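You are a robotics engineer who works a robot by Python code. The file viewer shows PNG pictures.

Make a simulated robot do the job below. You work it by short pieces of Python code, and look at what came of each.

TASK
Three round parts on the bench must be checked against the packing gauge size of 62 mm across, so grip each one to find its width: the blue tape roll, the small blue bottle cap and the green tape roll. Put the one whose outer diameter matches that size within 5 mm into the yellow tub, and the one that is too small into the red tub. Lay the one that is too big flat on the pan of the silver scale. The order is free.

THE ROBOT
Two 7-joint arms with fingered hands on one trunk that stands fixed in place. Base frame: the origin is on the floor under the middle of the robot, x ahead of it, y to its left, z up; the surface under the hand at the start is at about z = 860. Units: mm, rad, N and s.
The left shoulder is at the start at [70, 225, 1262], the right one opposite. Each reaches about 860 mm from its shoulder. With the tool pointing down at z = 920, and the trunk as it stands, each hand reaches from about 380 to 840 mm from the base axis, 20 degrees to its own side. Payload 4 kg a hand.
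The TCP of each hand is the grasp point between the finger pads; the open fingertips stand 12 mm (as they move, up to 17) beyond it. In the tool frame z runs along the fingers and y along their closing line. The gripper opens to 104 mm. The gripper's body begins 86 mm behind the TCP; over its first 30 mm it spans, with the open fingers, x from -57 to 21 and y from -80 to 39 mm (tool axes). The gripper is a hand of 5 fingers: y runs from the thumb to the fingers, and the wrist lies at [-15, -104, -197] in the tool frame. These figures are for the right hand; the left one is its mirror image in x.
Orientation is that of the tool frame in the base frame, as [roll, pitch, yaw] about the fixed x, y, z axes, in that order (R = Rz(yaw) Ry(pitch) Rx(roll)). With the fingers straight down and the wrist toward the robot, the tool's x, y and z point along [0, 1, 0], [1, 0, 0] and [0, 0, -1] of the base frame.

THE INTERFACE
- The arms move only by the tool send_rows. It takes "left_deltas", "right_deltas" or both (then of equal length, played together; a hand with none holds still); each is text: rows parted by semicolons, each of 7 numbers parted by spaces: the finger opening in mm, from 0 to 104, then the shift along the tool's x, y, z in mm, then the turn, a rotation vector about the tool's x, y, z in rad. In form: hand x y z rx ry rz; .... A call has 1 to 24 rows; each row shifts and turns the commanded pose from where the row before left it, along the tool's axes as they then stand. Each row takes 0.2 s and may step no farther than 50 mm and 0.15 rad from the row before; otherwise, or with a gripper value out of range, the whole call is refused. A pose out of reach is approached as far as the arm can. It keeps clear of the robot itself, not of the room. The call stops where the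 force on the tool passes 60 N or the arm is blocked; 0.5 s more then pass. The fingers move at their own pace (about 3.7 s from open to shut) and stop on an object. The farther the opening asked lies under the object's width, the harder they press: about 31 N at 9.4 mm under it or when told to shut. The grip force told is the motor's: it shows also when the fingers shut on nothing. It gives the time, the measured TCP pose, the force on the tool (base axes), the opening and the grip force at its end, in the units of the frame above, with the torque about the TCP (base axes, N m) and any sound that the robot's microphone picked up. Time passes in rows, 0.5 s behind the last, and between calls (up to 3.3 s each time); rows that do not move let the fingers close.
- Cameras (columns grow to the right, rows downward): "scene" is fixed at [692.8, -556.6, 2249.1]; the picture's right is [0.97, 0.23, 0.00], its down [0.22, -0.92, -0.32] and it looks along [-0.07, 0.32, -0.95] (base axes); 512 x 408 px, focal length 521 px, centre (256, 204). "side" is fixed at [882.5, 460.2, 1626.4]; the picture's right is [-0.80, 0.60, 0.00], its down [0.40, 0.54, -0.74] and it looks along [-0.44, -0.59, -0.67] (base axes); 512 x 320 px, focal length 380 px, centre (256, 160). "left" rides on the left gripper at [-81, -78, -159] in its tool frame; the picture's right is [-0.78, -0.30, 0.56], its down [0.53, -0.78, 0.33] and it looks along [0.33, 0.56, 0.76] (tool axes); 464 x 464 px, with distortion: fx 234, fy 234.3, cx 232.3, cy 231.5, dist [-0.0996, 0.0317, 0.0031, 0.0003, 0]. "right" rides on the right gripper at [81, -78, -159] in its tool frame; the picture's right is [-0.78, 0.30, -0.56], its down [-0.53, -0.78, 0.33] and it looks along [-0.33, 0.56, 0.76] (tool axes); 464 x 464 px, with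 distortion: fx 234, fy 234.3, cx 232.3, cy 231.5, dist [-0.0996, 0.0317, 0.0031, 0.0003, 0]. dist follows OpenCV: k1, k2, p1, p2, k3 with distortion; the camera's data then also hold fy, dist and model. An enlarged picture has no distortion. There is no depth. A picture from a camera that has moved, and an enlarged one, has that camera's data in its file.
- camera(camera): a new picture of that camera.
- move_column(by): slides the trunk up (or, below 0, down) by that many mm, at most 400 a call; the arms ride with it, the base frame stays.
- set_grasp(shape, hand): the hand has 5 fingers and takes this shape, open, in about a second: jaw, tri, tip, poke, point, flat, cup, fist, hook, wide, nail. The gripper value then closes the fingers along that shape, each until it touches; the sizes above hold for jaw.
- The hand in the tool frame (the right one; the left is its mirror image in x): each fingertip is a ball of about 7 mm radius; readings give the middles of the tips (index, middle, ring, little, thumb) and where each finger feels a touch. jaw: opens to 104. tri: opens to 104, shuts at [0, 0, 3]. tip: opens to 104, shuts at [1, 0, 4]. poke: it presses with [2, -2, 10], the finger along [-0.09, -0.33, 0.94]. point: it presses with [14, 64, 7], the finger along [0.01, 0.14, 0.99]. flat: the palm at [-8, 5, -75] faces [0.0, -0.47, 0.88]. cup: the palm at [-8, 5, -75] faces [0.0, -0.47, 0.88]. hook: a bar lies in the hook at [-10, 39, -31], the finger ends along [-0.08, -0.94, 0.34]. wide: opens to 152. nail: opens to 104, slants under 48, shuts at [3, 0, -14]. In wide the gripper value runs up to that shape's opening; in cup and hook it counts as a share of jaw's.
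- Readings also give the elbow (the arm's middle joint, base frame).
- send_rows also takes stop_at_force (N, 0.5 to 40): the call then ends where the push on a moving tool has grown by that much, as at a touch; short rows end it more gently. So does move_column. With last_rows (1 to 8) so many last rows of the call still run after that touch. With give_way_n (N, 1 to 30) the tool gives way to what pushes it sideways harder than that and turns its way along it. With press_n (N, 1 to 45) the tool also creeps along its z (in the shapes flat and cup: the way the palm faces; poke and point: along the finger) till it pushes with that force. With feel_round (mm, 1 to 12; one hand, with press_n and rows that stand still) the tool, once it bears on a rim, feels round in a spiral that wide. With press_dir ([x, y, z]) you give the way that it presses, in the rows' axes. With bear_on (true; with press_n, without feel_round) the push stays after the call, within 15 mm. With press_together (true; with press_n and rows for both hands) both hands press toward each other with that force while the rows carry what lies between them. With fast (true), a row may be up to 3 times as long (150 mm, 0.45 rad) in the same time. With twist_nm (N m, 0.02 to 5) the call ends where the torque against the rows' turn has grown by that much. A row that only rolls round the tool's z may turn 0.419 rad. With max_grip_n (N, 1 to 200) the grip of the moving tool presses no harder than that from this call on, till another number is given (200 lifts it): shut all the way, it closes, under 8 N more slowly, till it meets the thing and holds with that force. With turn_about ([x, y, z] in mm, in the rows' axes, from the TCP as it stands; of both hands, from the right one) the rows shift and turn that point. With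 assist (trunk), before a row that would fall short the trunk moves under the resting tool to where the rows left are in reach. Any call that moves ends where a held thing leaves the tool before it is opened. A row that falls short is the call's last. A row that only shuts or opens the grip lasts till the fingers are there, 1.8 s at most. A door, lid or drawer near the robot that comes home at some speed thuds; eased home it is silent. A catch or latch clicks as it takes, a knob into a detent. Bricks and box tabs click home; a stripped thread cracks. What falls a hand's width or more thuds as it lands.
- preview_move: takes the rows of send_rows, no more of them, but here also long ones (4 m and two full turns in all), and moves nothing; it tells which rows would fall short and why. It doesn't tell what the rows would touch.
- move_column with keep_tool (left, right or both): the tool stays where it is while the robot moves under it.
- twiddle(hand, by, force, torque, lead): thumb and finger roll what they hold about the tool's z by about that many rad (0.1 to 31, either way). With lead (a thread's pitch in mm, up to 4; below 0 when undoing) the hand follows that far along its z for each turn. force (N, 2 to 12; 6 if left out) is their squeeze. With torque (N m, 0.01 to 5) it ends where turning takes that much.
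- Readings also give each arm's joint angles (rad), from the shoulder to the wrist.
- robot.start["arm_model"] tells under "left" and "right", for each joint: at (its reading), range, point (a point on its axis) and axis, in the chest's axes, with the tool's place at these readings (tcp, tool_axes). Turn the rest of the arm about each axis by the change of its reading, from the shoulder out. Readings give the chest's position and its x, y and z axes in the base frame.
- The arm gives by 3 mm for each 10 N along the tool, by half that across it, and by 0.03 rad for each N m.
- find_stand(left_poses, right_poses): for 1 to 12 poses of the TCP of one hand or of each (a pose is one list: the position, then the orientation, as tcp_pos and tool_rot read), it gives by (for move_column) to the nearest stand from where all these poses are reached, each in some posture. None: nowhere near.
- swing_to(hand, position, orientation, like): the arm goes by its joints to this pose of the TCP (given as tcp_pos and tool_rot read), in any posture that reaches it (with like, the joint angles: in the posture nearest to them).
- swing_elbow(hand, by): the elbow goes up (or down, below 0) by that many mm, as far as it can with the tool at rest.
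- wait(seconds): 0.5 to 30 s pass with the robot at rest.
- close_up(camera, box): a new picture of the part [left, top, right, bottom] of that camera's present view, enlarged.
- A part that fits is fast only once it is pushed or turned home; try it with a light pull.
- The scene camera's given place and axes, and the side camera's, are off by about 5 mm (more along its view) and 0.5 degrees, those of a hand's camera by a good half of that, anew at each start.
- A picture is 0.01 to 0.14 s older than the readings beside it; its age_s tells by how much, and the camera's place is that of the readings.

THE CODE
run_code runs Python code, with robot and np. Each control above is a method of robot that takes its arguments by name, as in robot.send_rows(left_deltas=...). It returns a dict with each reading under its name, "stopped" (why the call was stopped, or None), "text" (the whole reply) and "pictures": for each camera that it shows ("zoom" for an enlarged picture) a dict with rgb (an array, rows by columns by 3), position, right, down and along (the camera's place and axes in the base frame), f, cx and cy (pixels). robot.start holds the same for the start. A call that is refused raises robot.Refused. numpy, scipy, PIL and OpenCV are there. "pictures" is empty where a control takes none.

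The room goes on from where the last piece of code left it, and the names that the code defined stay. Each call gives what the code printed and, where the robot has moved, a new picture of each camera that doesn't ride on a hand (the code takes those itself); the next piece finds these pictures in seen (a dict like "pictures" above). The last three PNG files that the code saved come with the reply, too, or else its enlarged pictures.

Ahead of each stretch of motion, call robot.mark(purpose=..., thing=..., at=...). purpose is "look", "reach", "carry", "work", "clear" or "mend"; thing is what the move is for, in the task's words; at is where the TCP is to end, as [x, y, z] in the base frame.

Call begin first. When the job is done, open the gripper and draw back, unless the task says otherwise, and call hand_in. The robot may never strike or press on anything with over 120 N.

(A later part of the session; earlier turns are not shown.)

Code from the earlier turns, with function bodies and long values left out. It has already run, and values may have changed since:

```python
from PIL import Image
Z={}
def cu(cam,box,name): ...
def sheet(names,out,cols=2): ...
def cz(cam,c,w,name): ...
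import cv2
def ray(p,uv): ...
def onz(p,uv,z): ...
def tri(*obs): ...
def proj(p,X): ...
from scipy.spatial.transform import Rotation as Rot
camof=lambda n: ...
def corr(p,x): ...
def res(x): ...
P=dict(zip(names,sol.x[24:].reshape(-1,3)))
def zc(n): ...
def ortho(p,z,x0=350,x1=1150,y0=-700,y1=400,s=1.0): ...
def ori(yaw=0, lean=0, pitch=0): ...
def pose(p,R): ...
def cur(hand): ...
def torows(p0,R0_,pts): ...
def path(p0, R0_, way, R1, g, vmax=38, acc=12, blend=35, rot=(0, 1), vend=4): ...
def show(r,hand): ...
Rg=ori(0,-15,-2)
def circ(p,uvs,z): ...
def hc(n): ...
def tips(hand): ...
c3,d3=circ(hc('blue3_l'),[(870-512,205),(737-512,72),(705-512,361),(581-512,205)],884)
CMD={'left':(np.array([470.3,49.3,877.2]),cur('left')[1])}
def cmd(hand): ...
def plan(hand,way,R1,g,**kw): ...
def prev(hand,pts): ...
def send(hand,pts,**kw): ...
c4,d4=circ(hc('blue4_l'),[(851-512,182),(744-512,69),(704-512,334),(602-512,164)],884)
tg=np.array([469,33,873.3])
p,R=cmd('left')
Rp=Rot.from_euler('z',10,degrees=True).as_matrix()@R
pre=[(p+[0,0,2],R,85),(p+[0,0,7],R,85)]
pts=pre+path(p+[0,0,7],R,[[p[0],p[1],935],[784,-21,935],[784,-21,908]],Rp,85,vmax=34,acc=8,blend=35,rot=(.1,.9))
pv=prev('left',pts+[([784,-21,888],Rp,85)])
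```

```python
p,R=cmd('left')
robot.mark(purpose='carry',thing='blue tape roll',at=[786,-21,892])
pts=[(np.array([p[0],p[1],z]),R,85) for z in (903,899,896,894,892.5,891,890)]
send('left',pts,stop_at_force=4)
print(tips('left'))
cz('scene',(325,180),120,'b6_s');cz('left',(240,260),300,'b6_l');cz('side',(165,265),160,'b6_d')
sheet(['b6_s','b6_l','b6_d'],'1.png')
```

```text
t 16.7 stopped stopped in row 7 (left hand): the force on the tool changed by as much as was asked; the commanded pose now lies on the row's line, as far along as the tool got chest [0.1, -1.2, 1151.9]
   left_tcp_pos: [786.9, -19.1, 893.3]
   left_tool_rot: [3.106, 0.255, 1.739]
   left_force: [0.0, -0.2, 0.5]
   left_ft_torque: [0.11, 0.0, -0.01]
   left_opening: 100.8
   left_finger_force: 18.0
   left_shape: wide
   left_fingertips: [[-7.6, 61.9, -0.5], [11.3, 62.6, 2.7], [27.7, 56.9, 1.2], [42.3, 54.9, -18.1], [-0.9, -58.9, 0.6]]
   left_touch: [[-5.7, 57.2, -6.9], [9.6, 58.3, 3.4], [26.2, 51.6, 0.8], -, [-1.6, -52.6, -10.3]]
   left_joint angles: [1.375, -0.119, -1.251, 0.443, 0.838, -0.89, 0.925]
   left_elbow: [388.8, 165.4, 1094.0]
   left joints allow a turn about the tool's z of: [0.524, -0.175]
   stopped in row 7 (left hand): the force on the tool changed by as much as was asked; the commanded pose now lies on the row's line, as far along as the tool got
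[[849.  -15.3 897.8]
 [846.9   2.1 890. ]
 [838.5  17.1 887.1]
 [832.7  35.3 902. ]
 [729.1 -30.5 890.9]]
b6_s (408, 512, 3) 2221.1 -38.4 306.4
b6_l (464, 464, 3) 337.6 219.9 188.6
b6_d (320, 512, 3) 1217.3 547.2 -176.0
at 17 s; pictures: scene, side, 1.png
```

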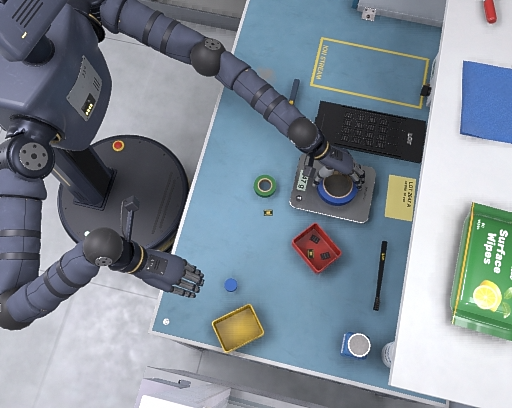

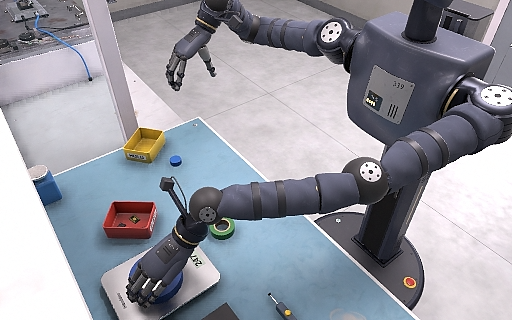

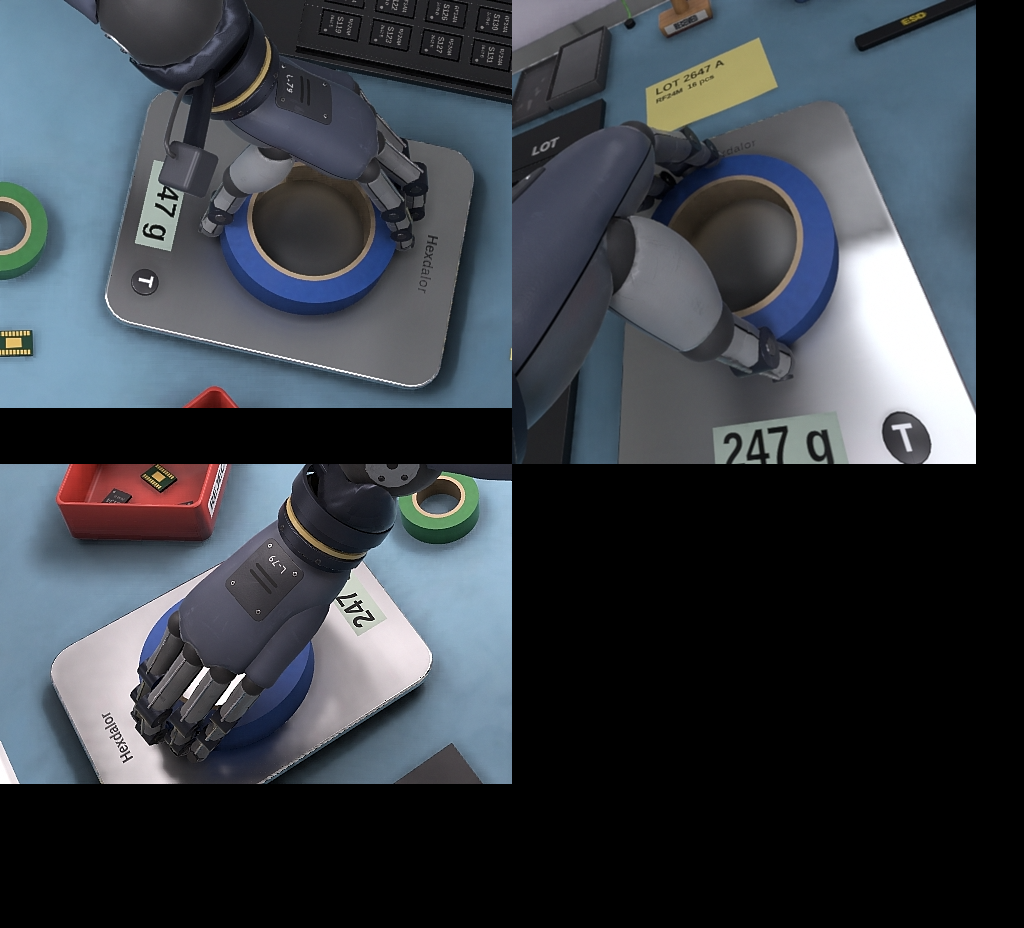

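```python
p,R=cmd('left')
robot.mark(purpose='clear',thing='blue tape roll',at=[560,220,980])
pts=[(p,R,128)]+path(p,R,[[p[0],p[1],960],[560,220,980]],R,128,vmax=40,acc=12,blend=30)
pv=prev('left',pts);print(len(pts),pv['text'])
if 'every row is in reach' in pv['text']:
    send('left',pts)
    cz('scene',(325,180),120,'b6_s');cz('side',(165,265),160,'b6_d')
    cz('scene',(231,285),80,'cap2_s');cz('scene',(265,190),80,'green2_s')
    sheet(['b6_s','b6_d','cap2_s','green2_s'],'1.png')
```

```text
16 every row is in reach
left fingertips at the last pose, as now bent (base frame): [[621.0, 225.0, 982.0], [618.0, 241.0, 974.0], [610.0, 256.0, 972.0], [604.0, 276.0, 986.0], [501.0, 210.0, 975.0]]
t 21.1 stopped None chest [0.5, 0.1, 1152.2]
   left_tcp_pos: [557.9, 220.0, 978.8]
   left_tool_rot: [3.104, 0.258, 1.739]
   left_force: [0.5, 0.2, -1.2]
   left_ft_torque: [0.01, 0.01, -0.01]
   left_opening: 127.7
   left_finger_force: 0.0
   left_shape: wide
   left_fingertips: [[-5.7, 71.5, -4.6], [11.1, 71.0, -3.1], [26.7, 71.0, -7.0], [43.2, 67.5, -28.3], [-0.6, -72.1, -5.6]]
   left_joint angles: [1.279, 1.051, -1.187, 2.039, 0.967, -1.253, 1.253]
   left_elbow: [243.2, 503.1, 1108.9]
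   left joints allow a turn about the tool's z of: [3.665, -2.094]
b6_s (408, 512, 3) 2221.1 -38.4 306.4
b6_d (320, 512, 3) 1217.3 547.2 -176.0
cap2_s (408, 512, 3) 3329.0 415.9 -314.0
green2_s (408, 512, 3) 3329.0 198.4 293.5
at 21 s; pictures: scene, side, 1.png
```

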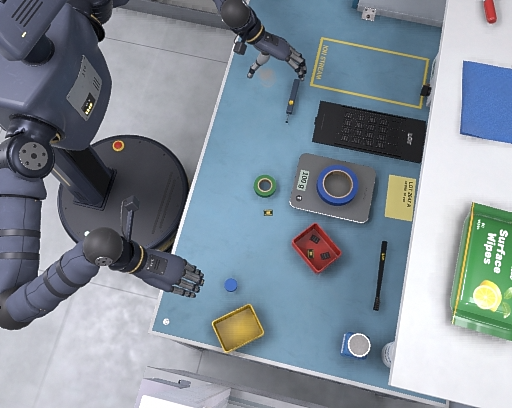

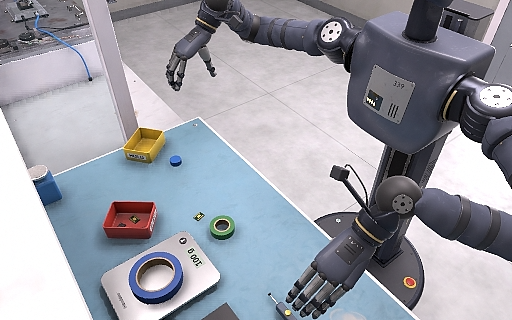

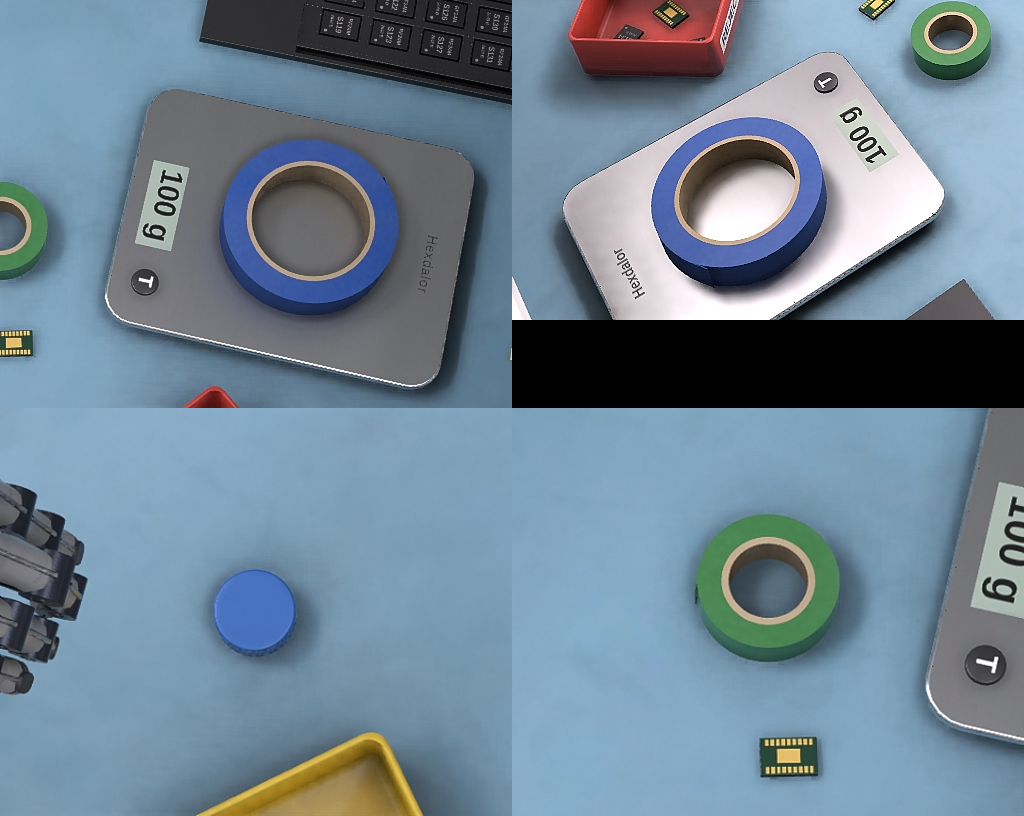

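```python
robot.mark(purpose='reach',thing='small blue bottle cap',at=[569,-349,873])
show(robot.set_grasp(shape='tri',hand='right'),'right')
cz('side',(195,60),130,'h_d');cz('scene',(165,265),110,'h_s');cz('right',(260,280),220,'h_r')
sheet(['h_d','h_s','h_r'],'1.png')
```

```text
t 22.0 stopped None chest [0.6, -0.0, 1152.2]
   right_tcp_pos: [458.3, -383.5, 1086.6]
   right_tool_rot: [-3.142, 0.0, 1.572]
   right_force: [-0.4, 0.1, -0.2]
   right_ft_torque: [0.02, 0.0, 0.0]
   right_opening: 101.7
   right_finger_force: 0.1
   right_shape: tri
   right_fingertips: [[9.1, 57.7, 3.2], [-8.5, 58.7, 4.2], [-25.9, -7.8, -50.1], [-37.0, -8.5, -56.1], [-0.2, -59.3, 1.6]]
   right_joint angles: [0.77, 1.297, -0.178, 2.086, 1.311, -1.662, 0.545]
   right_elbow: [146.8, -540.5, 1099.4]
h_d (320, 512, 3) 1498.2 496.2 553.8
h_s (408, 512, 3) 2423.0 679.6 -79.9
h_r (464, 464, 3) 466.7 172.1 129.0
at 22 s; pictures: scene, side, 1.png
```

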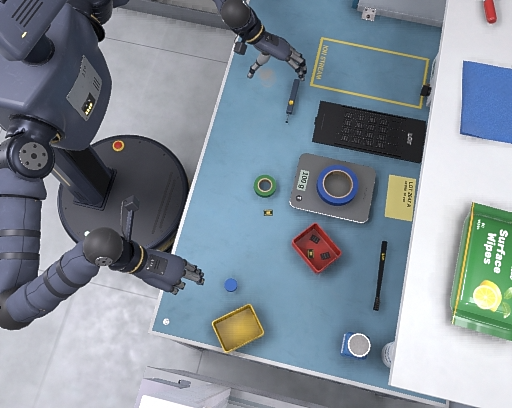

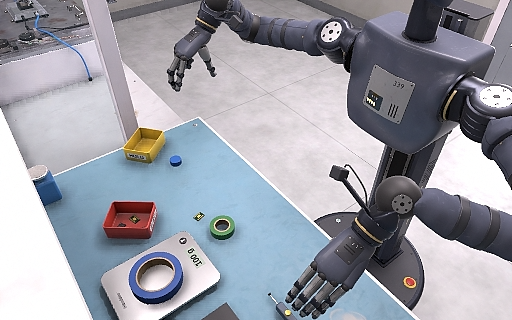

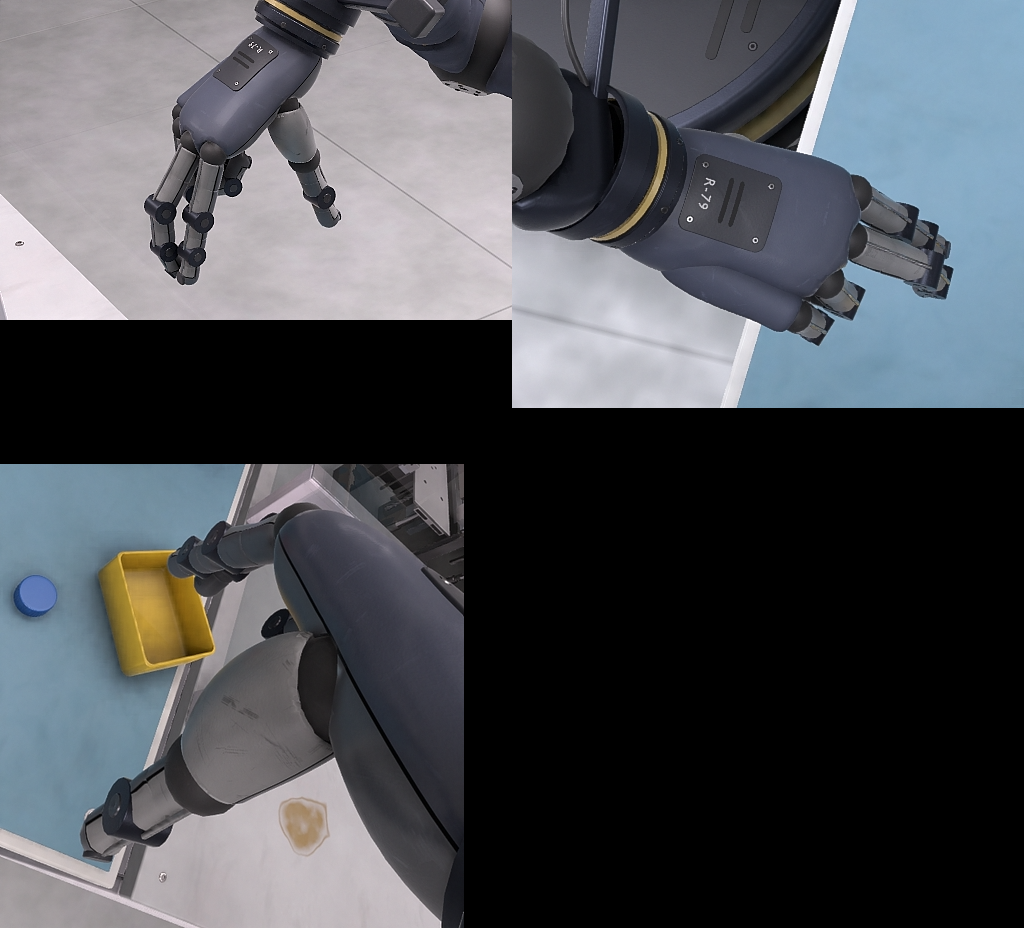

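```python
Rc=ori(12)
robot.mark(purpose='reach',thing='small blue bottle cap',at=[569,-350,878])
pts=plan('right',[[569,-350,965],[569,-350,908]],Rc,58,vmax=40,blend=45,rot=(0,.85))
pv=prev('right',pts);print(len(pts),pv['text'])
if 'every row is in reach' in pv['text']:
    send('right',pts);print(tips('right'))
    Z['p_r']=robot.camera(camera='right')['pictures']['right']
    uv=proj(Z['p_r'],[569,-350,874.5]);print(uv)
    cz('right',uv,130,'cap3_r');cz('scene',(231,285),80,'cap3_s');cz('side',(176,150),80,'cap3_d')
    sheet(['cap3_r','p_r','cap3_s','cap3_d'],'1.png')
```

```text
9 every row is in reach
right fingertips at the last pose, as now bent (base frame): [[624.0, -329.0, 904.0], [629.0, -346.0, 903.0], [566.0, -376.0, 957.0], [568.0, -388.0, 963.0], [511.0, -362.0, 905.0]]
t 24.3 stopped None chest [0.7, -0.1, 1152.2]
   right_tcp_pos: [569.0, -349.6, 906.6]
   right_tool_rot: [-3.139, -0.002, 1.78]
   right_force: [0.0, 0.2, -0.6]
   right_ft_torque: [0.04, -0.01, -0.04]
   right_opening: 57.0
   right_finger_force: 0.1
   right_shape: tri
   right_fingertips: [[9.6, 36.0, 3.9], [-9.1, 36.1, 3.6], [-25.4, -6.7, -56.2], [-37.3, -7.9, -61.1], [-0.9, -36.7, 3.1]]
   right_joint angles: [0.625, 0.986, -0.436, 1.78, 1.007, -1.281, 0.227]
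   right_elbow: [195.3, -497.7, 1009.1]
   right joints allow a turn about the tool's z of: [2.793, -2.967]
[[ 602.2 -332.7  902.6]
 [ 606.2 -351.   902.9]
 [ 567.9 -375.9  962.8]
 [ 569.2 -387.8  967.6]
 [ 533.3 -358.1  903.6]]
[210.758 280.367]
cap3_r (464, 464, 3) 811.3 309.7 57.3
cap3_s (408, 512, 3) 3329.0 415.9 -314.0
cap3_d (320, 512, 3) 2434.5 768.0 224.0
at 24 s; pictures: scene, side, 1.png
```

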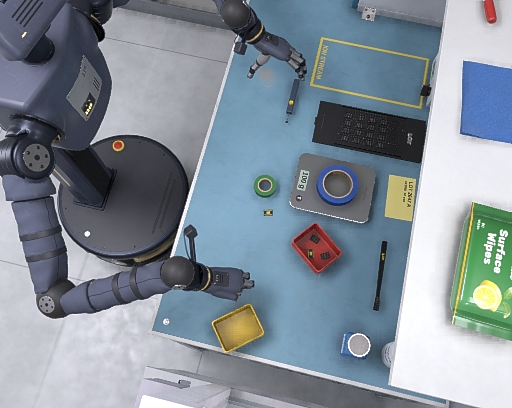

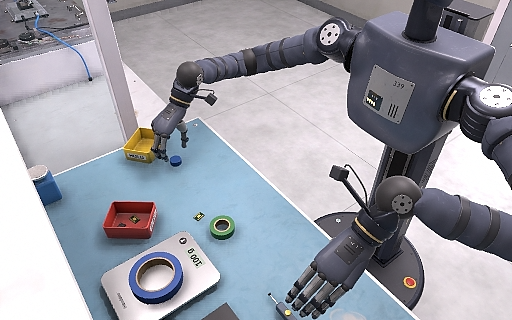

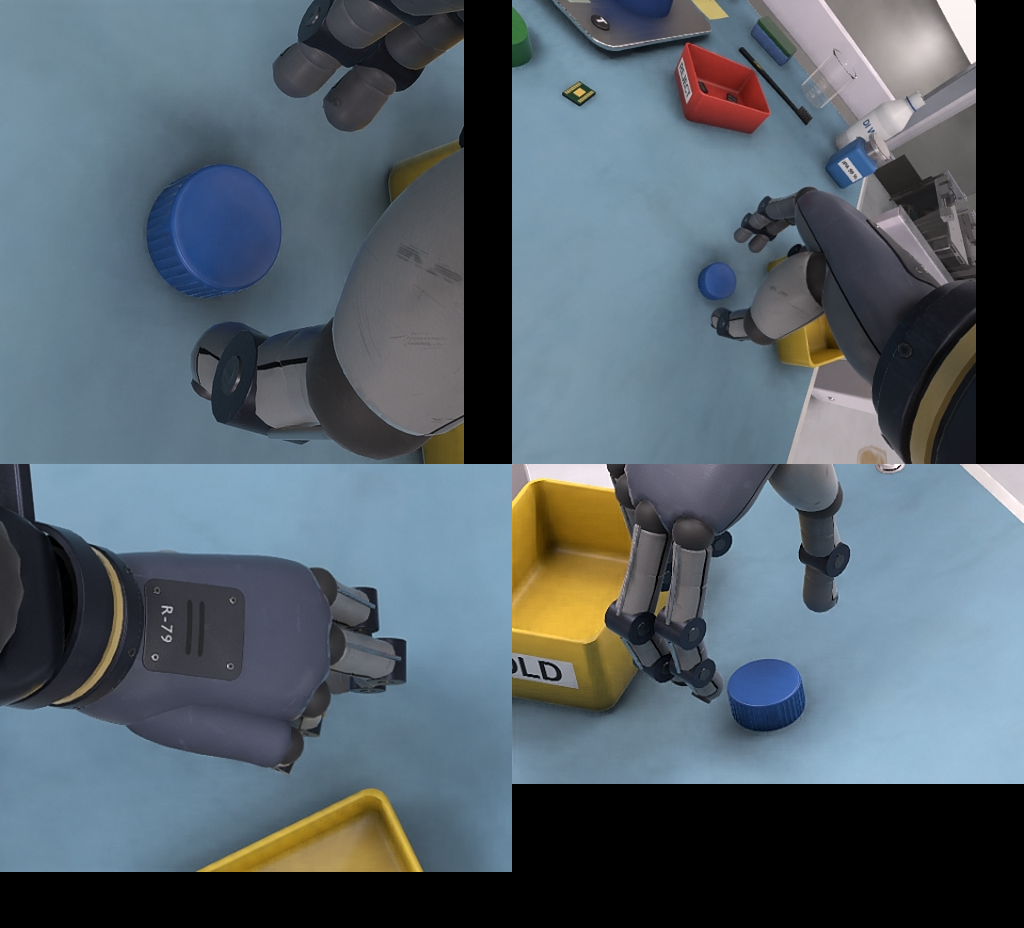

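```python
e=[(175,230),(222,165),(281,230),(232,289)]
for f in (hc,Z.get):
    print(circ(f('cap3_r'),e,875),proj(f('cap3_r'),tips('right'))[[0,1,4]])
print(tri((hc('cap3_r'),(228,227)),(zc('cap_s'),(255,201.5)),(zc('cap_d'),(253,148))))
```

```text
(array([ 569.327, -350.671]), np.float64(32.578772769553225)) [[295.846  65.941]
 [350.937 102.343]
 [232.021 354.052]]
(array([ 568.178, -348.442]), np.float64(32.5313219148676)) [[303.487  68.506]
 [358.249 104.56 ]
 [242.169 355.809]]
(array([ 569.1, -350.5,  874.2]), [0.3, 0.2, 0.1])
at 24 s; pictures: none, as the robot has not moved
```

```python
tg=np.array([569.2,-350.3,873.0])
robot.mark(purpose='reach',thing='small blue bottle cap',at=[float(v) for v in tg])
r=send('right',plan('right',[tg],Rc,50,vmax=16,acc=8,vend=2));print(tips('right'))
Z['p_r']=robot.camera(camera='right')['pictures']['right']
uv=proj(Z['p_r'],[569,-350,874.5])
cz('right',uv,130,'cap4_r');cz('side',(176,150),80,'cap4_d')
sheet(['cap4_r','cap4_d'],'1.png')
```

```text
t 25.5 stopped None chest [0.6, -0.1, 1152.2]
   right_tcp_pos: [570.4, -350.7, 873.2]
   right_tool_rot: [-3.137, -0.002, 1.782]
   right_force: [0.6, 0.1, -0.8]
   right_ft_torque: [0.02, 0.0, -0.02]
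   right_opening: 49.1
   right_finger_force: 0.1
   right_shape: tri
   right_fingertips: [[9.5, 31.8, 4.0], [-9.1, 32.1, 3.1], [-25.1, -7.2, -55.5], [-37.2, -8.0, -61.9], [-0.2, -33.2, 3.4]]
   right_joint angles: [0.562, 0.972, -0.45, 1.758, 0.969, -1.206, 0.218]
   right_elbow: [184.4, -494.2, 997.3]
   right joints allow a turn about the tool's z of: [1.396, -2.967]
[[ 599.5 -334.7  869.1]
 [ 603.7 -352.9  869.9]
 [ 568.9 -376.8  928.7]
 [ 570.7 -388.8  935.1]
 [ 538.  -357.9  870. ]]
cap4_r (464, 464, 3) 815.1 241.1 75.8
cap4_d (320, 512, 3) 2434.5 768.0 224.0
at 26 s; pictures: scene, side, 1.png
```

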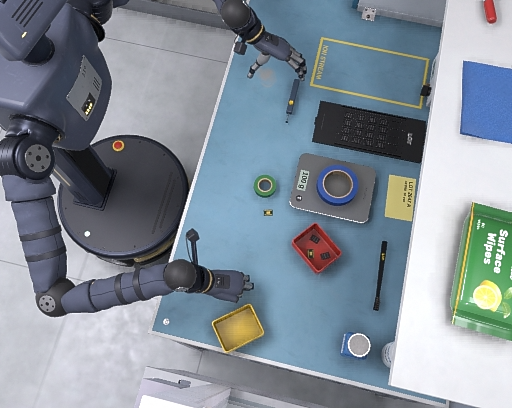

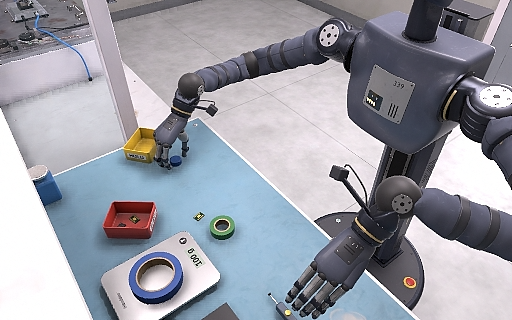

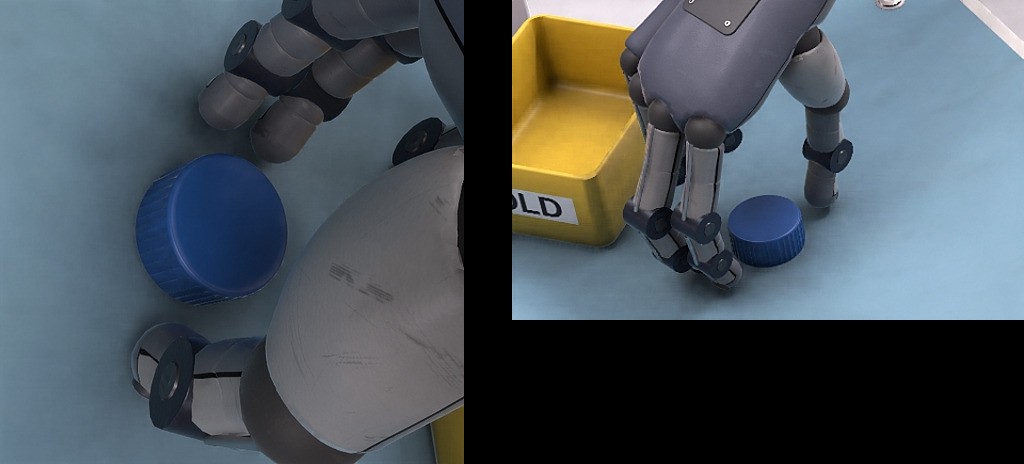

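```python
robot.mark(purpose='work',thing='small blue bottle cap: grip it to find its width',at=[570,-350.5,873])
p,R=cmd('right')
r=send('right',[(p,R,18),(p,R,18)],max_grip_n=10);print(tips('right'))
cz('right',uv,130,'cap4_r');cz('side',(176,150),80,'cap4_d');cz('scene',(316,248),80,'r2_s')
sheet(['cap4_r','cap4_d','r2_s'],'1.png')
RC=np.mean([P[k] for k in('r1','r2','r3','r4')],0);print(RC)
ul=(P['r2']+P['r3']-P['r1']-P['r4'])[:2];ul/=np.linalg.norm(ul);us=np.array([-ul[1],ul[0]]);print(ul,us)
for n,c in {'132':[(235,116),(285,146),(263,179),(214,148)],'gold':[(201,211),(241,211),(244,268),(203,269)],'134':[(281,243),(339,226),(349,265),(292,282)]}.items():
    Q=np.array([onz(zc('r_s'),u,866)[:2] for u in c])-RC[:2];print(n,np.c_[Q@ul,Q@us].round().tolist())
```

```text
t 27.0 stopped None chest [0.7, -0.0, 1152.2]
   right_tcp_pos: [570.6, -350.6, 873.5]
   right_tool_rot: [-3.139, -0.002, 1.78]
   right_force: [0.4, 0.6, -1.0]
   right_mean force: [-0.04, 0.01, -0.16]
   right_ft_torque: [-0.02, -0.02, -0.03]
   right_opening: 29.3
   right_finger_force: 7.0
   right_shape: tri
   right_fingertips: [[8.6, 19.4, 2.8], [-8.5, 20.6, 4.2], [-25.8, -6.8, -61.8], [-36.1, -7.0, -68.1], [-0.6, -21.8, 2.0]]
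   right_touch: [[6.4, 15.2, 3.2], [-6.7, 16.4, 4.2], -, -, [-0.9, -16.2, 3.5]]
   right_joint angles: [0.562, 0.972, -0.45, 1.758, 0.969, -1.206, 0.218]
   right_elbow: [184.4, -494.2, 997.3]
   right joints allow a turn about the tool's z of: [1.396, -2.967]
[[ 587.8 -338.2  870.7]
 [ 592.5 -354.6  869.2]
 [ 569.5 -377.3  935.3]
 [ 571.5 -387.5  941.5]
 [ 549.4 -355.7  871.6]]
cap4_r (464, 464, 3) 815.1 241.1 75.8
cap4_d (320, 512, 3) 2434.5 768.0 224.0
r2_s (408, 512, 3) 3329.0 -127.7 -77.4
[ 767.487 -204.946  903.703]
[ 0.786 -0.618] [0.618 0.786]
132 [[-38.0, 23.0], [-15.0, 32.0], [-9.0, 15.0], [-33.0, 7.0]]
gold [[-15.0, -15.0], [-5.0, -2.0], [15.0, -16.0], [5.0, -30.0]]
134 [[16.0, 3.0], [26.0, 27.0], [41.0, 19.0], [32.0, -4.0]]
at 27 s; pictures: scene, side, 1.png
```

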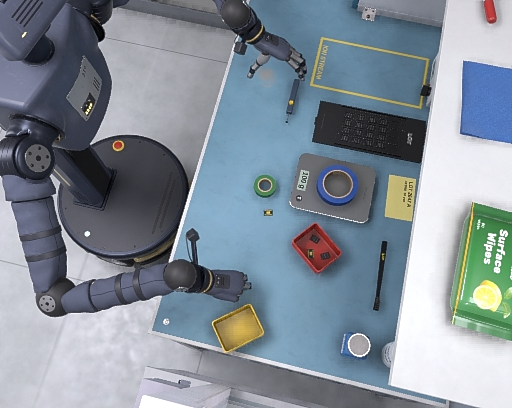

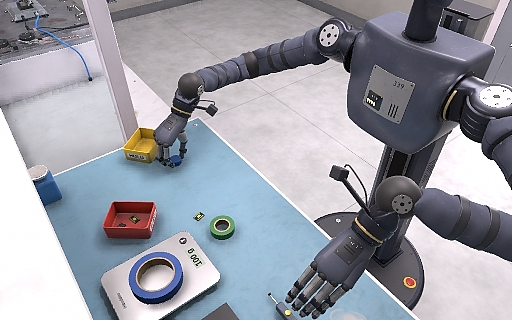

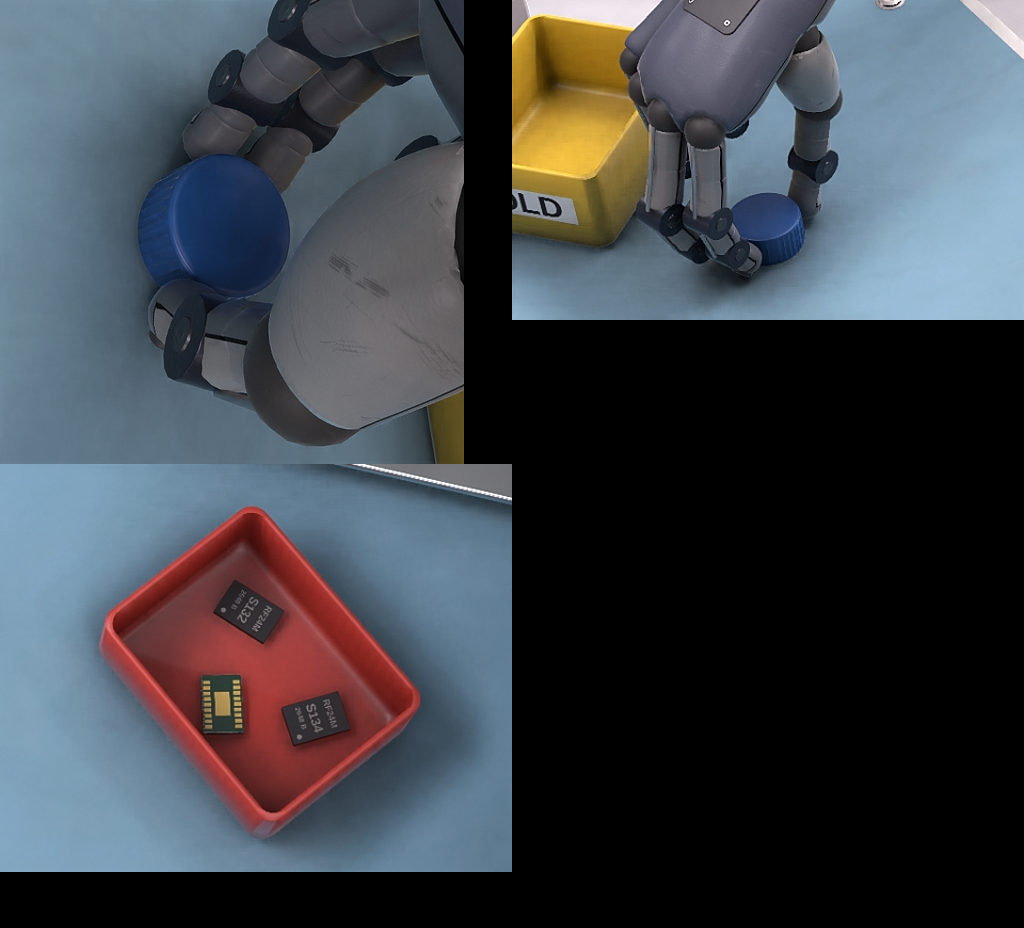

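```python
cz('right',(245,255),170,'k_r');cz('side',(170,146),56,'k_d');cz('scene',(238,285),56,'k_s')
p,R=cur('right')
def draw(n,f):
    im=Z[n]['rgb'].copy();im=cv2.resize(im,None,fx=2,fy=2,interpolation=cv2.INTER_CUBIC)
    for u in proj(f(n),tips('right')):cv2.circle(im,(int(u[0]*2),int(u[1]*2)),3,(255,0,0),-1)
    return im
Image.fromarray(draw('k_r',hc)).save('1.png');Image.fromarray(draw('k_d',zc)).save('2.png');Image.fromarray(draw('k_s',zc)).save('3.png')
```

```text
k_r (464, 464, 3) 619.7 196.6 167.6
k_d (320, 512, 3) 3477.9 1042.3 288.0
k_s (408, 512, 3) 4759.5 420.6 -536.6
at 27 s; pictures: 1.png, 2.png, 3.png
```

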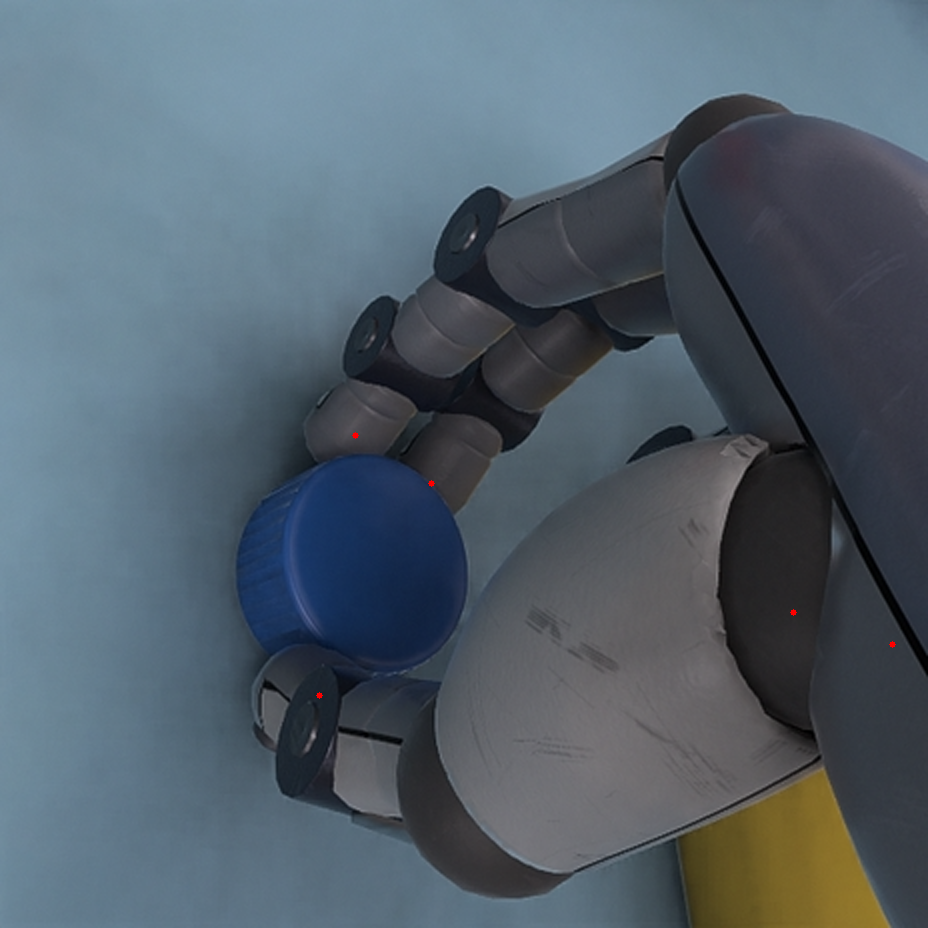

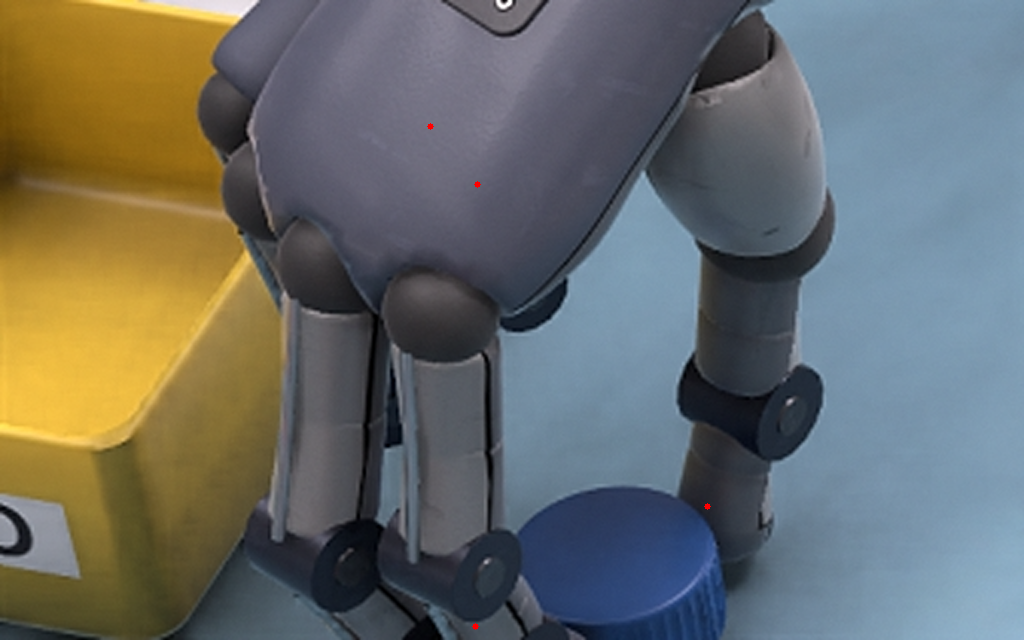

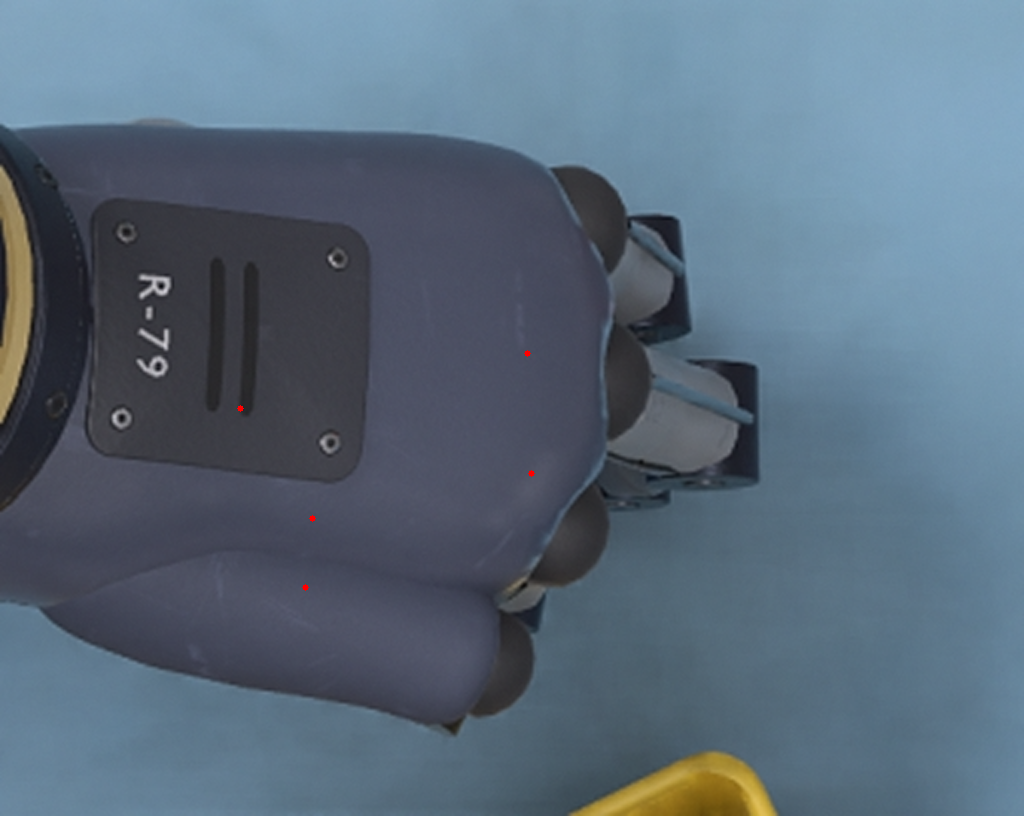

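```python
p,R=cur('right')
T=lambda X:(R.T@(np.array(X)-p)).round(1)
for n,a,b in [('iPIP',(465,235),(488,577)),('tIP',(304,735),(793,412)),('tMCP',(497,790),(768,220))]:
    X,e=tri((hc('k_r'),np.array(a)/2),(zc('k_d'),np.array(b)/2));print(n,T(X),e)
X,e=tri((hc('k_r'),(368/2,337/2)),(zc('cap4_d'),(742-512,257)));print('iDIP',T(X),e)
X,e=tri((zc('k_s'),(712/2,424/2)),(zc('k_d'),(313/2,553/2)));print('mPIP centre',T(X),e)
X,e=tri((zc('k_s'),(640/2,276/2)),(zc('k_d'),(450/2,563/2)));print('iPIP centre',T(X),e)
print(T(onz(zc('k_s'),(758/2,365/2),X[2])),T(onz(zc('k_s'),(758/2,482/2),X[2])),T(onz(zc('k_s'),(680/2,218/2),X[2])))
# at opening 57
pp,RR=np.array([569.0,-349.6,906.6]),R
X,e=tri((zc('cap3_s'),(387,660-464)),(zc('cap3_d'),(630-512,624-464)));print('57 mPIP',RR.T@(X-pp),e)
X,e=tri((hc('cap3_r'),(232,375)),(zc('cap3_d'),(839-512,558-464)));print('57 tIP',RR.T@(X-pp),e)
X,e=tri((hc('cap3_r'),(315,15)),(zc('cap3_d'),(704-512,674-464)));print('57 iDIP',RR.T@(X-pp),e)
```

```text
iPIP [ 20.8  34.9 -34.4] [0.6, 0.6]
tIP [  9.4 -34.1 -16.6] [0.5, 0.5]
tMCP [  2.5 -40.1 -49.9] [0.7, 0.7]
iDIP [19.4 27.6 -9.3] [1.4, 1.4]
mPIP centre [ -6.5  47.3 -31.1] [0.2, 0.2]
iPIP centre [ 13.8  36.3 -33.7] [0.0, 0.0]
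[  1.6  53.4 -33.7] [-14.8  53.8 -33.8] [ 22.2  41.7 -33.7]
57 mPIP [ -8.554  55.939 -35.462] [0.5, 0.5]
57 tIP [  8.088 -45.672 -18.766] [0.1, 0.1]
57 iDIP [ 16.499  41.294 -11.174] [0.3, 0.3]
at 27 s; pictures: none, as the robot has not moved
```

```python
def handpts(op):
    # knuckle and link surface points in the tool frame, interpolated from the two measured openings
    u=(op-29)/28
    I=lambda a,b:np.array(a)+(np.array(b)-np.array(a))*u
    ch=[[I([-8.5,20.6,4],[-9,36,3.6]),I([-8,35,-7],[-8.5,47,-10]),I([-7,47.3,-31],[-8,55.5,-35.5]),np.array([-8,29,-73.])],
        [I([8.6,19.6,3],[9.4,36,3.9]),I([11,28.5,-9.3],[10,41.5,-11]),I([13,36,-34],[13,45,-37]),np.array([13,25,-77.])],
        [I([0,-22,2],[0,-36.7,3]),I([0,-34,-16.6],[0,-45.7,-18.8]),I([2,-40,-50],[2,-48,-52])]]
    out=[];a=np.linspace(0,2*np.pi,16,endpoint=False)
    for k,c in enumerate(ch):
        rad=[7.3,7.5,8.5,10] if k<2 else [8,9.5,12]
        for j in range(len(c)-1):
            for t in np.linspace(0,1,12):
                q=c[j]+(c[j+1]-c[j])*t;rr=rad[j]
                out+=list(q+rr*np.c_[np.cos(a),np.sin(a),0*a])+list(q+rr*np.c_[0*a,np.sin(a),np.cos(a)])
            if j>0:
                for sx in(-1,1):out+=list(c[j]+np.c_[0*a+sx*(rad[j]+.5),rad[j]*np.sin(a),rad[j]*np.cos(a)])
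    return np.array(out)
def fit(ks,op,z,R,rad):
    c=np.mean([P[k] for k in ks],0);l=(P[ks[1]]+P[ks[2]]-P[ks[0]]-P[ks[3]])[:2];l/=np.linalg.norm(l);s=np.array([-l[1],l[0]])
    H=handpts(op)@R.T;H=H[H[:,2]+z<904.5][:,:2]
    L=np.r_[H@l,rad,-rad];Sx=np.r_[H@s,rad,-rad]
    return (53-np.ptp(L)/2).round(1),(40.5-np.ptp(Sx)/2).round(1),(c[:2]-l*(L.max()+L.min())/2-s*(Sx.max()+Sx.min())/2).round(1)
for z in (879,884):
  for pitch in (0,-6):
    for yaw in (-38,-20,-10,-5,0,5,12):
        print(z,pitch,yaw,fit(['r1','r2','r3','r4'],39,z,ori(yaw,0,pitch),17))
```

```text
879 0 -38 (np.float64(1.1), np.float64(22.2), array([ 764.1, -203.9]))
879 0 -20 (np.float64(0.8), np.float64(13.1), array([ 762.7, -205. ]))
879 0 -10 (np.float64(2.2), np.float64(7.0), array([ 763. , -204.1]))
879 0 -5 (np.float64(3.5), np.float64(4.3), array([ 763.2, -203.7]))
879 0 0 (np.float64(5.1), np.float64(1.9), array([ 763.4, -203.3]))
879 0 5 (np.float64(7.1), np.float64(-0.2), array([ 763.7, -202.9]))
879 0 12 (np.float64(10.5), np.float64(-2.6), array([ 764.1, -202.3]))
879 -6 -38 (np.float64(1.9), np.float64(22.3), array([ 767.6, -206.5]))
879 -6 -20 (np.float64(2.9), np.float64(13.1), array([ 766.1, -207.1]))
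879 -6 -10 (np.float64(4.9), np.float64(6.9), array([ 766.6, -206.1]))
879 -6 -5 (np.float64(6.1), np.float64(4.3), array([ 766.8, -205.5]))
879 -6 0 (np.float64(7.6), np.float64(1.8), array([ 766.9, -204.9]))
879 -6 5 (np.float64(9.4), np.float64(-0.3), array([ 767. , -204.3]))
879 -6 12 (np.float64(12.6), np.float64(-2.7), array([ 767.1, -203.4]))
884 0 -38 (np.float64(2.8), np.float64(22.4), array([ 765.2, -204.5]))
884 0 -20 (np.float64(2.8), np.float64(13.1), array([ 764.2, -206.2]))
884 0 -10 (np.float64(4.5), np.float64(7.0), array([ 764.8, -205.6]))
884 0 -5 (np.float64(6.0), np.float64(4.3), array([ 765.1, -205.3]))
884 0 0 (np.float64(7.6), np.float64(1.9), array([ 765.4, -204.9]))
884 0 5 (np.float64(9.6), np.float64(-0.2), array([ 765.6, -204.4]))
884 0 12 (np.float64(12.7), np.float64(-2.6), array([ 765.8, -203.7]))
884 -6 -38 (np.float64(3.4), np.float64(22.6), array([ 767.8, -206.4]))
884 -6 -20 (np.float64(3.8), np.float64(13.1), array([ 766.5, -207.4]))
884 -6 -10 (np.float64(5.0), np.float64(6.9), array([ 766.7, -206.2]))
884 -6 -5 (np.float64(6.1), np.float64(4.3), array([ 766.8, -205.5]))
884 -6 0 (np.float64(7.6), np.float64(1.8), array([ 766.9, -204.9]))
884 -6 5 (np.float64(9.4), np.float64(-0.3), array([ 767. , -204.3]))
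884 -6 12 (np.float64(12.6), np.float64(-2.7), array([ 767.1, -203.4]))
at 27 s; pictures: none, as the robot has not moved
```

```python
Rr=ori(-8,0,-4);print(fit(['r1','r2','r3','r4'],39,880,Rr,17))
p,R=cmd('right')
robot.mark(purpose='carry',thing='small blue bottle cap',at=[765.6,-205.2,880])
pts=plan('right',[[p[0],p[1],950],[765.6,-205.2,950],[765.6,-205.2,922]],Rr,18,vmax=36,acc=10,blend=35,rot=(.15,.9))
pv=prev('right',pts+[([765.6,-205.2,876],Rr,18)]);print(len(pts),pv['text'])
if 'every row is in reach' in pv['text']:
    send('right',pts);print(tips('right'))
    cz('right',(215,270),220,'t_r');cz('scene',(316,248),90,'t_s');cz('side',(130,210),100,'t_d')
    sheet(['t_r','t_s','t_d'],'1.png')
```

```text
(np.float64(5.2), np.float64(5.8), array([ 766.1, -205.7]))
15 every row is in reach
right fingertips at the last pose, as now bent (base frame): [[786.0, -199.0, 875.0], [784.0, -217.0, 874.0], [750.0, -228.0, 937.0], [748.0, -239.0, 943.0], [743.0, -202.0, 871.0]]
t 30.4 stopped None chest [0.8, -0.0, 1152.2]
   right_tcp_pos: [763.2, -204.0, 921.5]
   right_tool_rot: [3.068, 0.0, 1.434]
   right_force: [0.3, -0.1, 0.1]
   right_ft_torque: [-0.01, 0.02, 0.01]
   right_opening: 29.2
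   right_finger_force: 6.3
   right_shape: tri
   right_fingertips: [[8.2, 20.1, 3.1], [-8.5, 20.6, 4.2], [-25.3, -4.7, -64.6], [-37.1, -4.8, -69.9], [-0.6, -21.8, 2.0]]
   right_touch: [[5.9, 14.9, 2.8], [-7.8, 14.9, 4.1], -, -, [-1.3, -15.4, 3.5]]
   right_joint angles: [1.129, 0.307, -0.721, 1.038, 0.442, -1.262, 0.557]
   right_elbow: [366.2, -311.6, 1030.4]
   right joints allow a turn about the tool's z of: [1.047, -1.047]
[[ 784.4 -198.6  919.9]
 [ 782.7 -215.3  918.8]
 [ 750.4 -227.8  985.6]
 [ 748.3 -239.4  990.9]
 [ 741.7 -201.6  917.9]]
t_r (464, 464, 3) 468.8 269.6 150.1
t_s (408, 512, 3) 2958.1 -84.9 -46.0
t_d (320, 512, 3) 1947.6 901.1 -96.0
at 30 s; pictures: scene, side, 1.png
```

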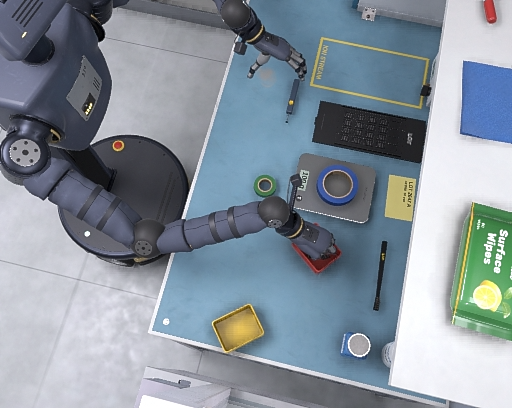

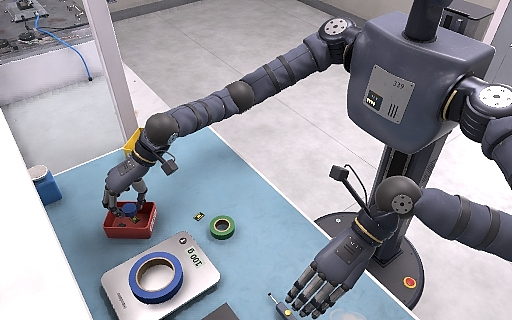

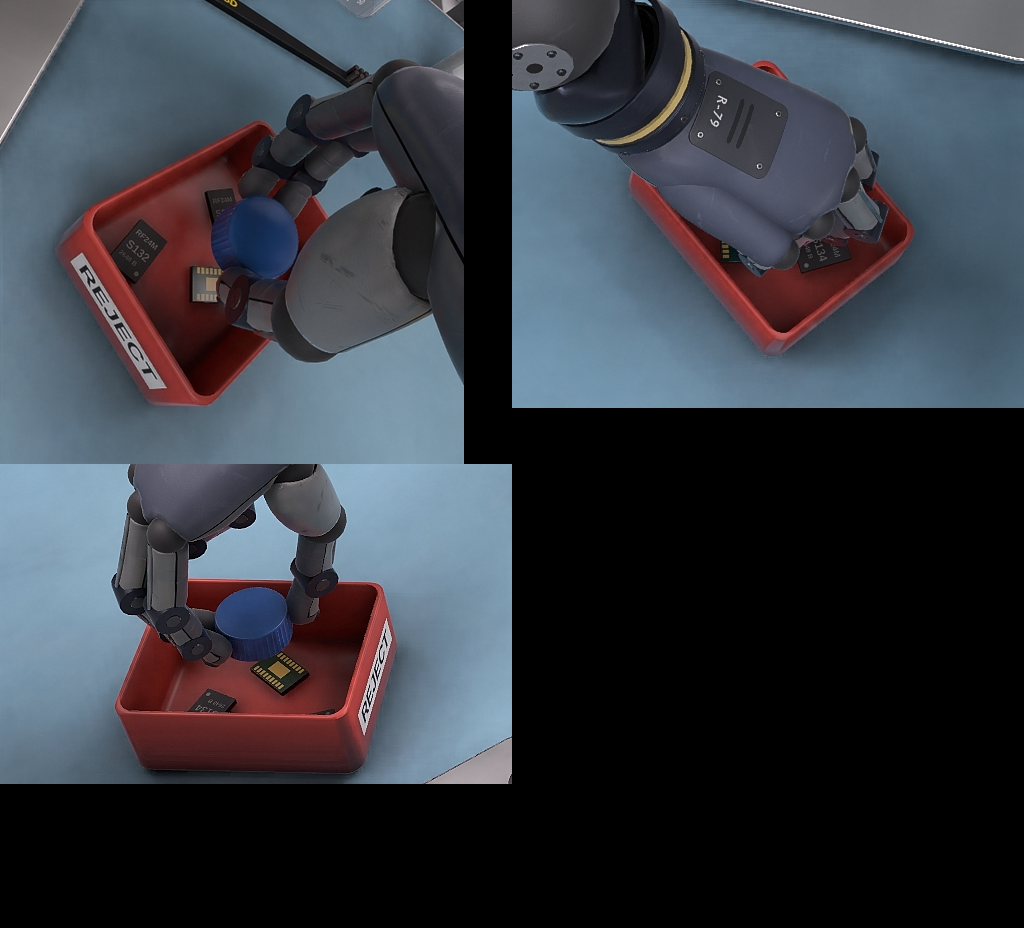

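```python
for k,u in [('r1',(85,217)),('r2',(263,123)),('r4',(202,400))]:print(k,onz(hc('t_r'),u,903.7),P[k])
cmd=cur
p,R=cur('right')
robot.mark(purpose='carry',thing='small blue bottle cap',at=[765.5,-205,880])
pts=[(np.array([765.5,-205,z]),R,18) for z in (914,906,898,891,886,883,881,879.8)]
send('right',pts,stop_at_force=2.5);print(tips('right'))
cz('right',(215,270),220,'t_r');cz('scene',(316,248),90,'t_s');cz('side',(130,210),100,'t_d')
sheet(['t_r','t_s','t_d'],'1.png')
```

```text
r1 [ 751.506 -142.062  903.7  ] [ 750.421 -140.704  904.124]
r2 [ 833.235 -207.083  903.7  ] [ 833.818 -206.008  903.271]
r4 [ 703.094 -204.69   903.7  ] [ 702.296 -204.475  904.038]
t 32.9 stopped None chest [0.5, 0.1, 1152.3]
   right_tcp_pos: [767.5, -205.7, 880.2]
   right_tool_rot: [3.066, 0.0, 1.434]
   right_force: [0.6, -0.3, 2.6]
   right_ft_torque: [0.02, 0.02, -0.03]
   right_opening: 29.2
   right_finger_force: 7.2
   right_shape: tri
   right_fingertips: [[8.2, 20.1, 3.1], [-8.5, 20.6, 4.2], [-25.3, -4.7, -64.6], [-37.1, -4.8, -69.9], [-1.2, -22.3, 3.7]]
   right_touch: [[6.0, 15.2, 2.8], [-7.9, 15.1, 4.5], -, -, [-1.6, -15.5, 2.5]]
   right_joint angles: [1.08, 0.291, -0.728, 0.977, 0.415, -1.168, 0.559]
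   right_elbow: [357.4, -304.4, 1013.9]
   right joints allow a turn about the tool's z of: [0.873, -1.047]
[[ 788.7 -200.3  878.6]
 [ 787.  -217.   877.6]
 [ 754.6 -229.5  944.3]
 [ 752.5 -241.1  949.5]
 [ 745.6 -203.9  874.8]]
t_r (464, 464, 3) 468.8 269.6 150.1
t_s (408, 512, 3) 2958.1 -84.9 -46.0
t_d (320, 512, 3) 1947.6 901.1 -96.0
at 33 s; pictures: scene, side, 1.png
```

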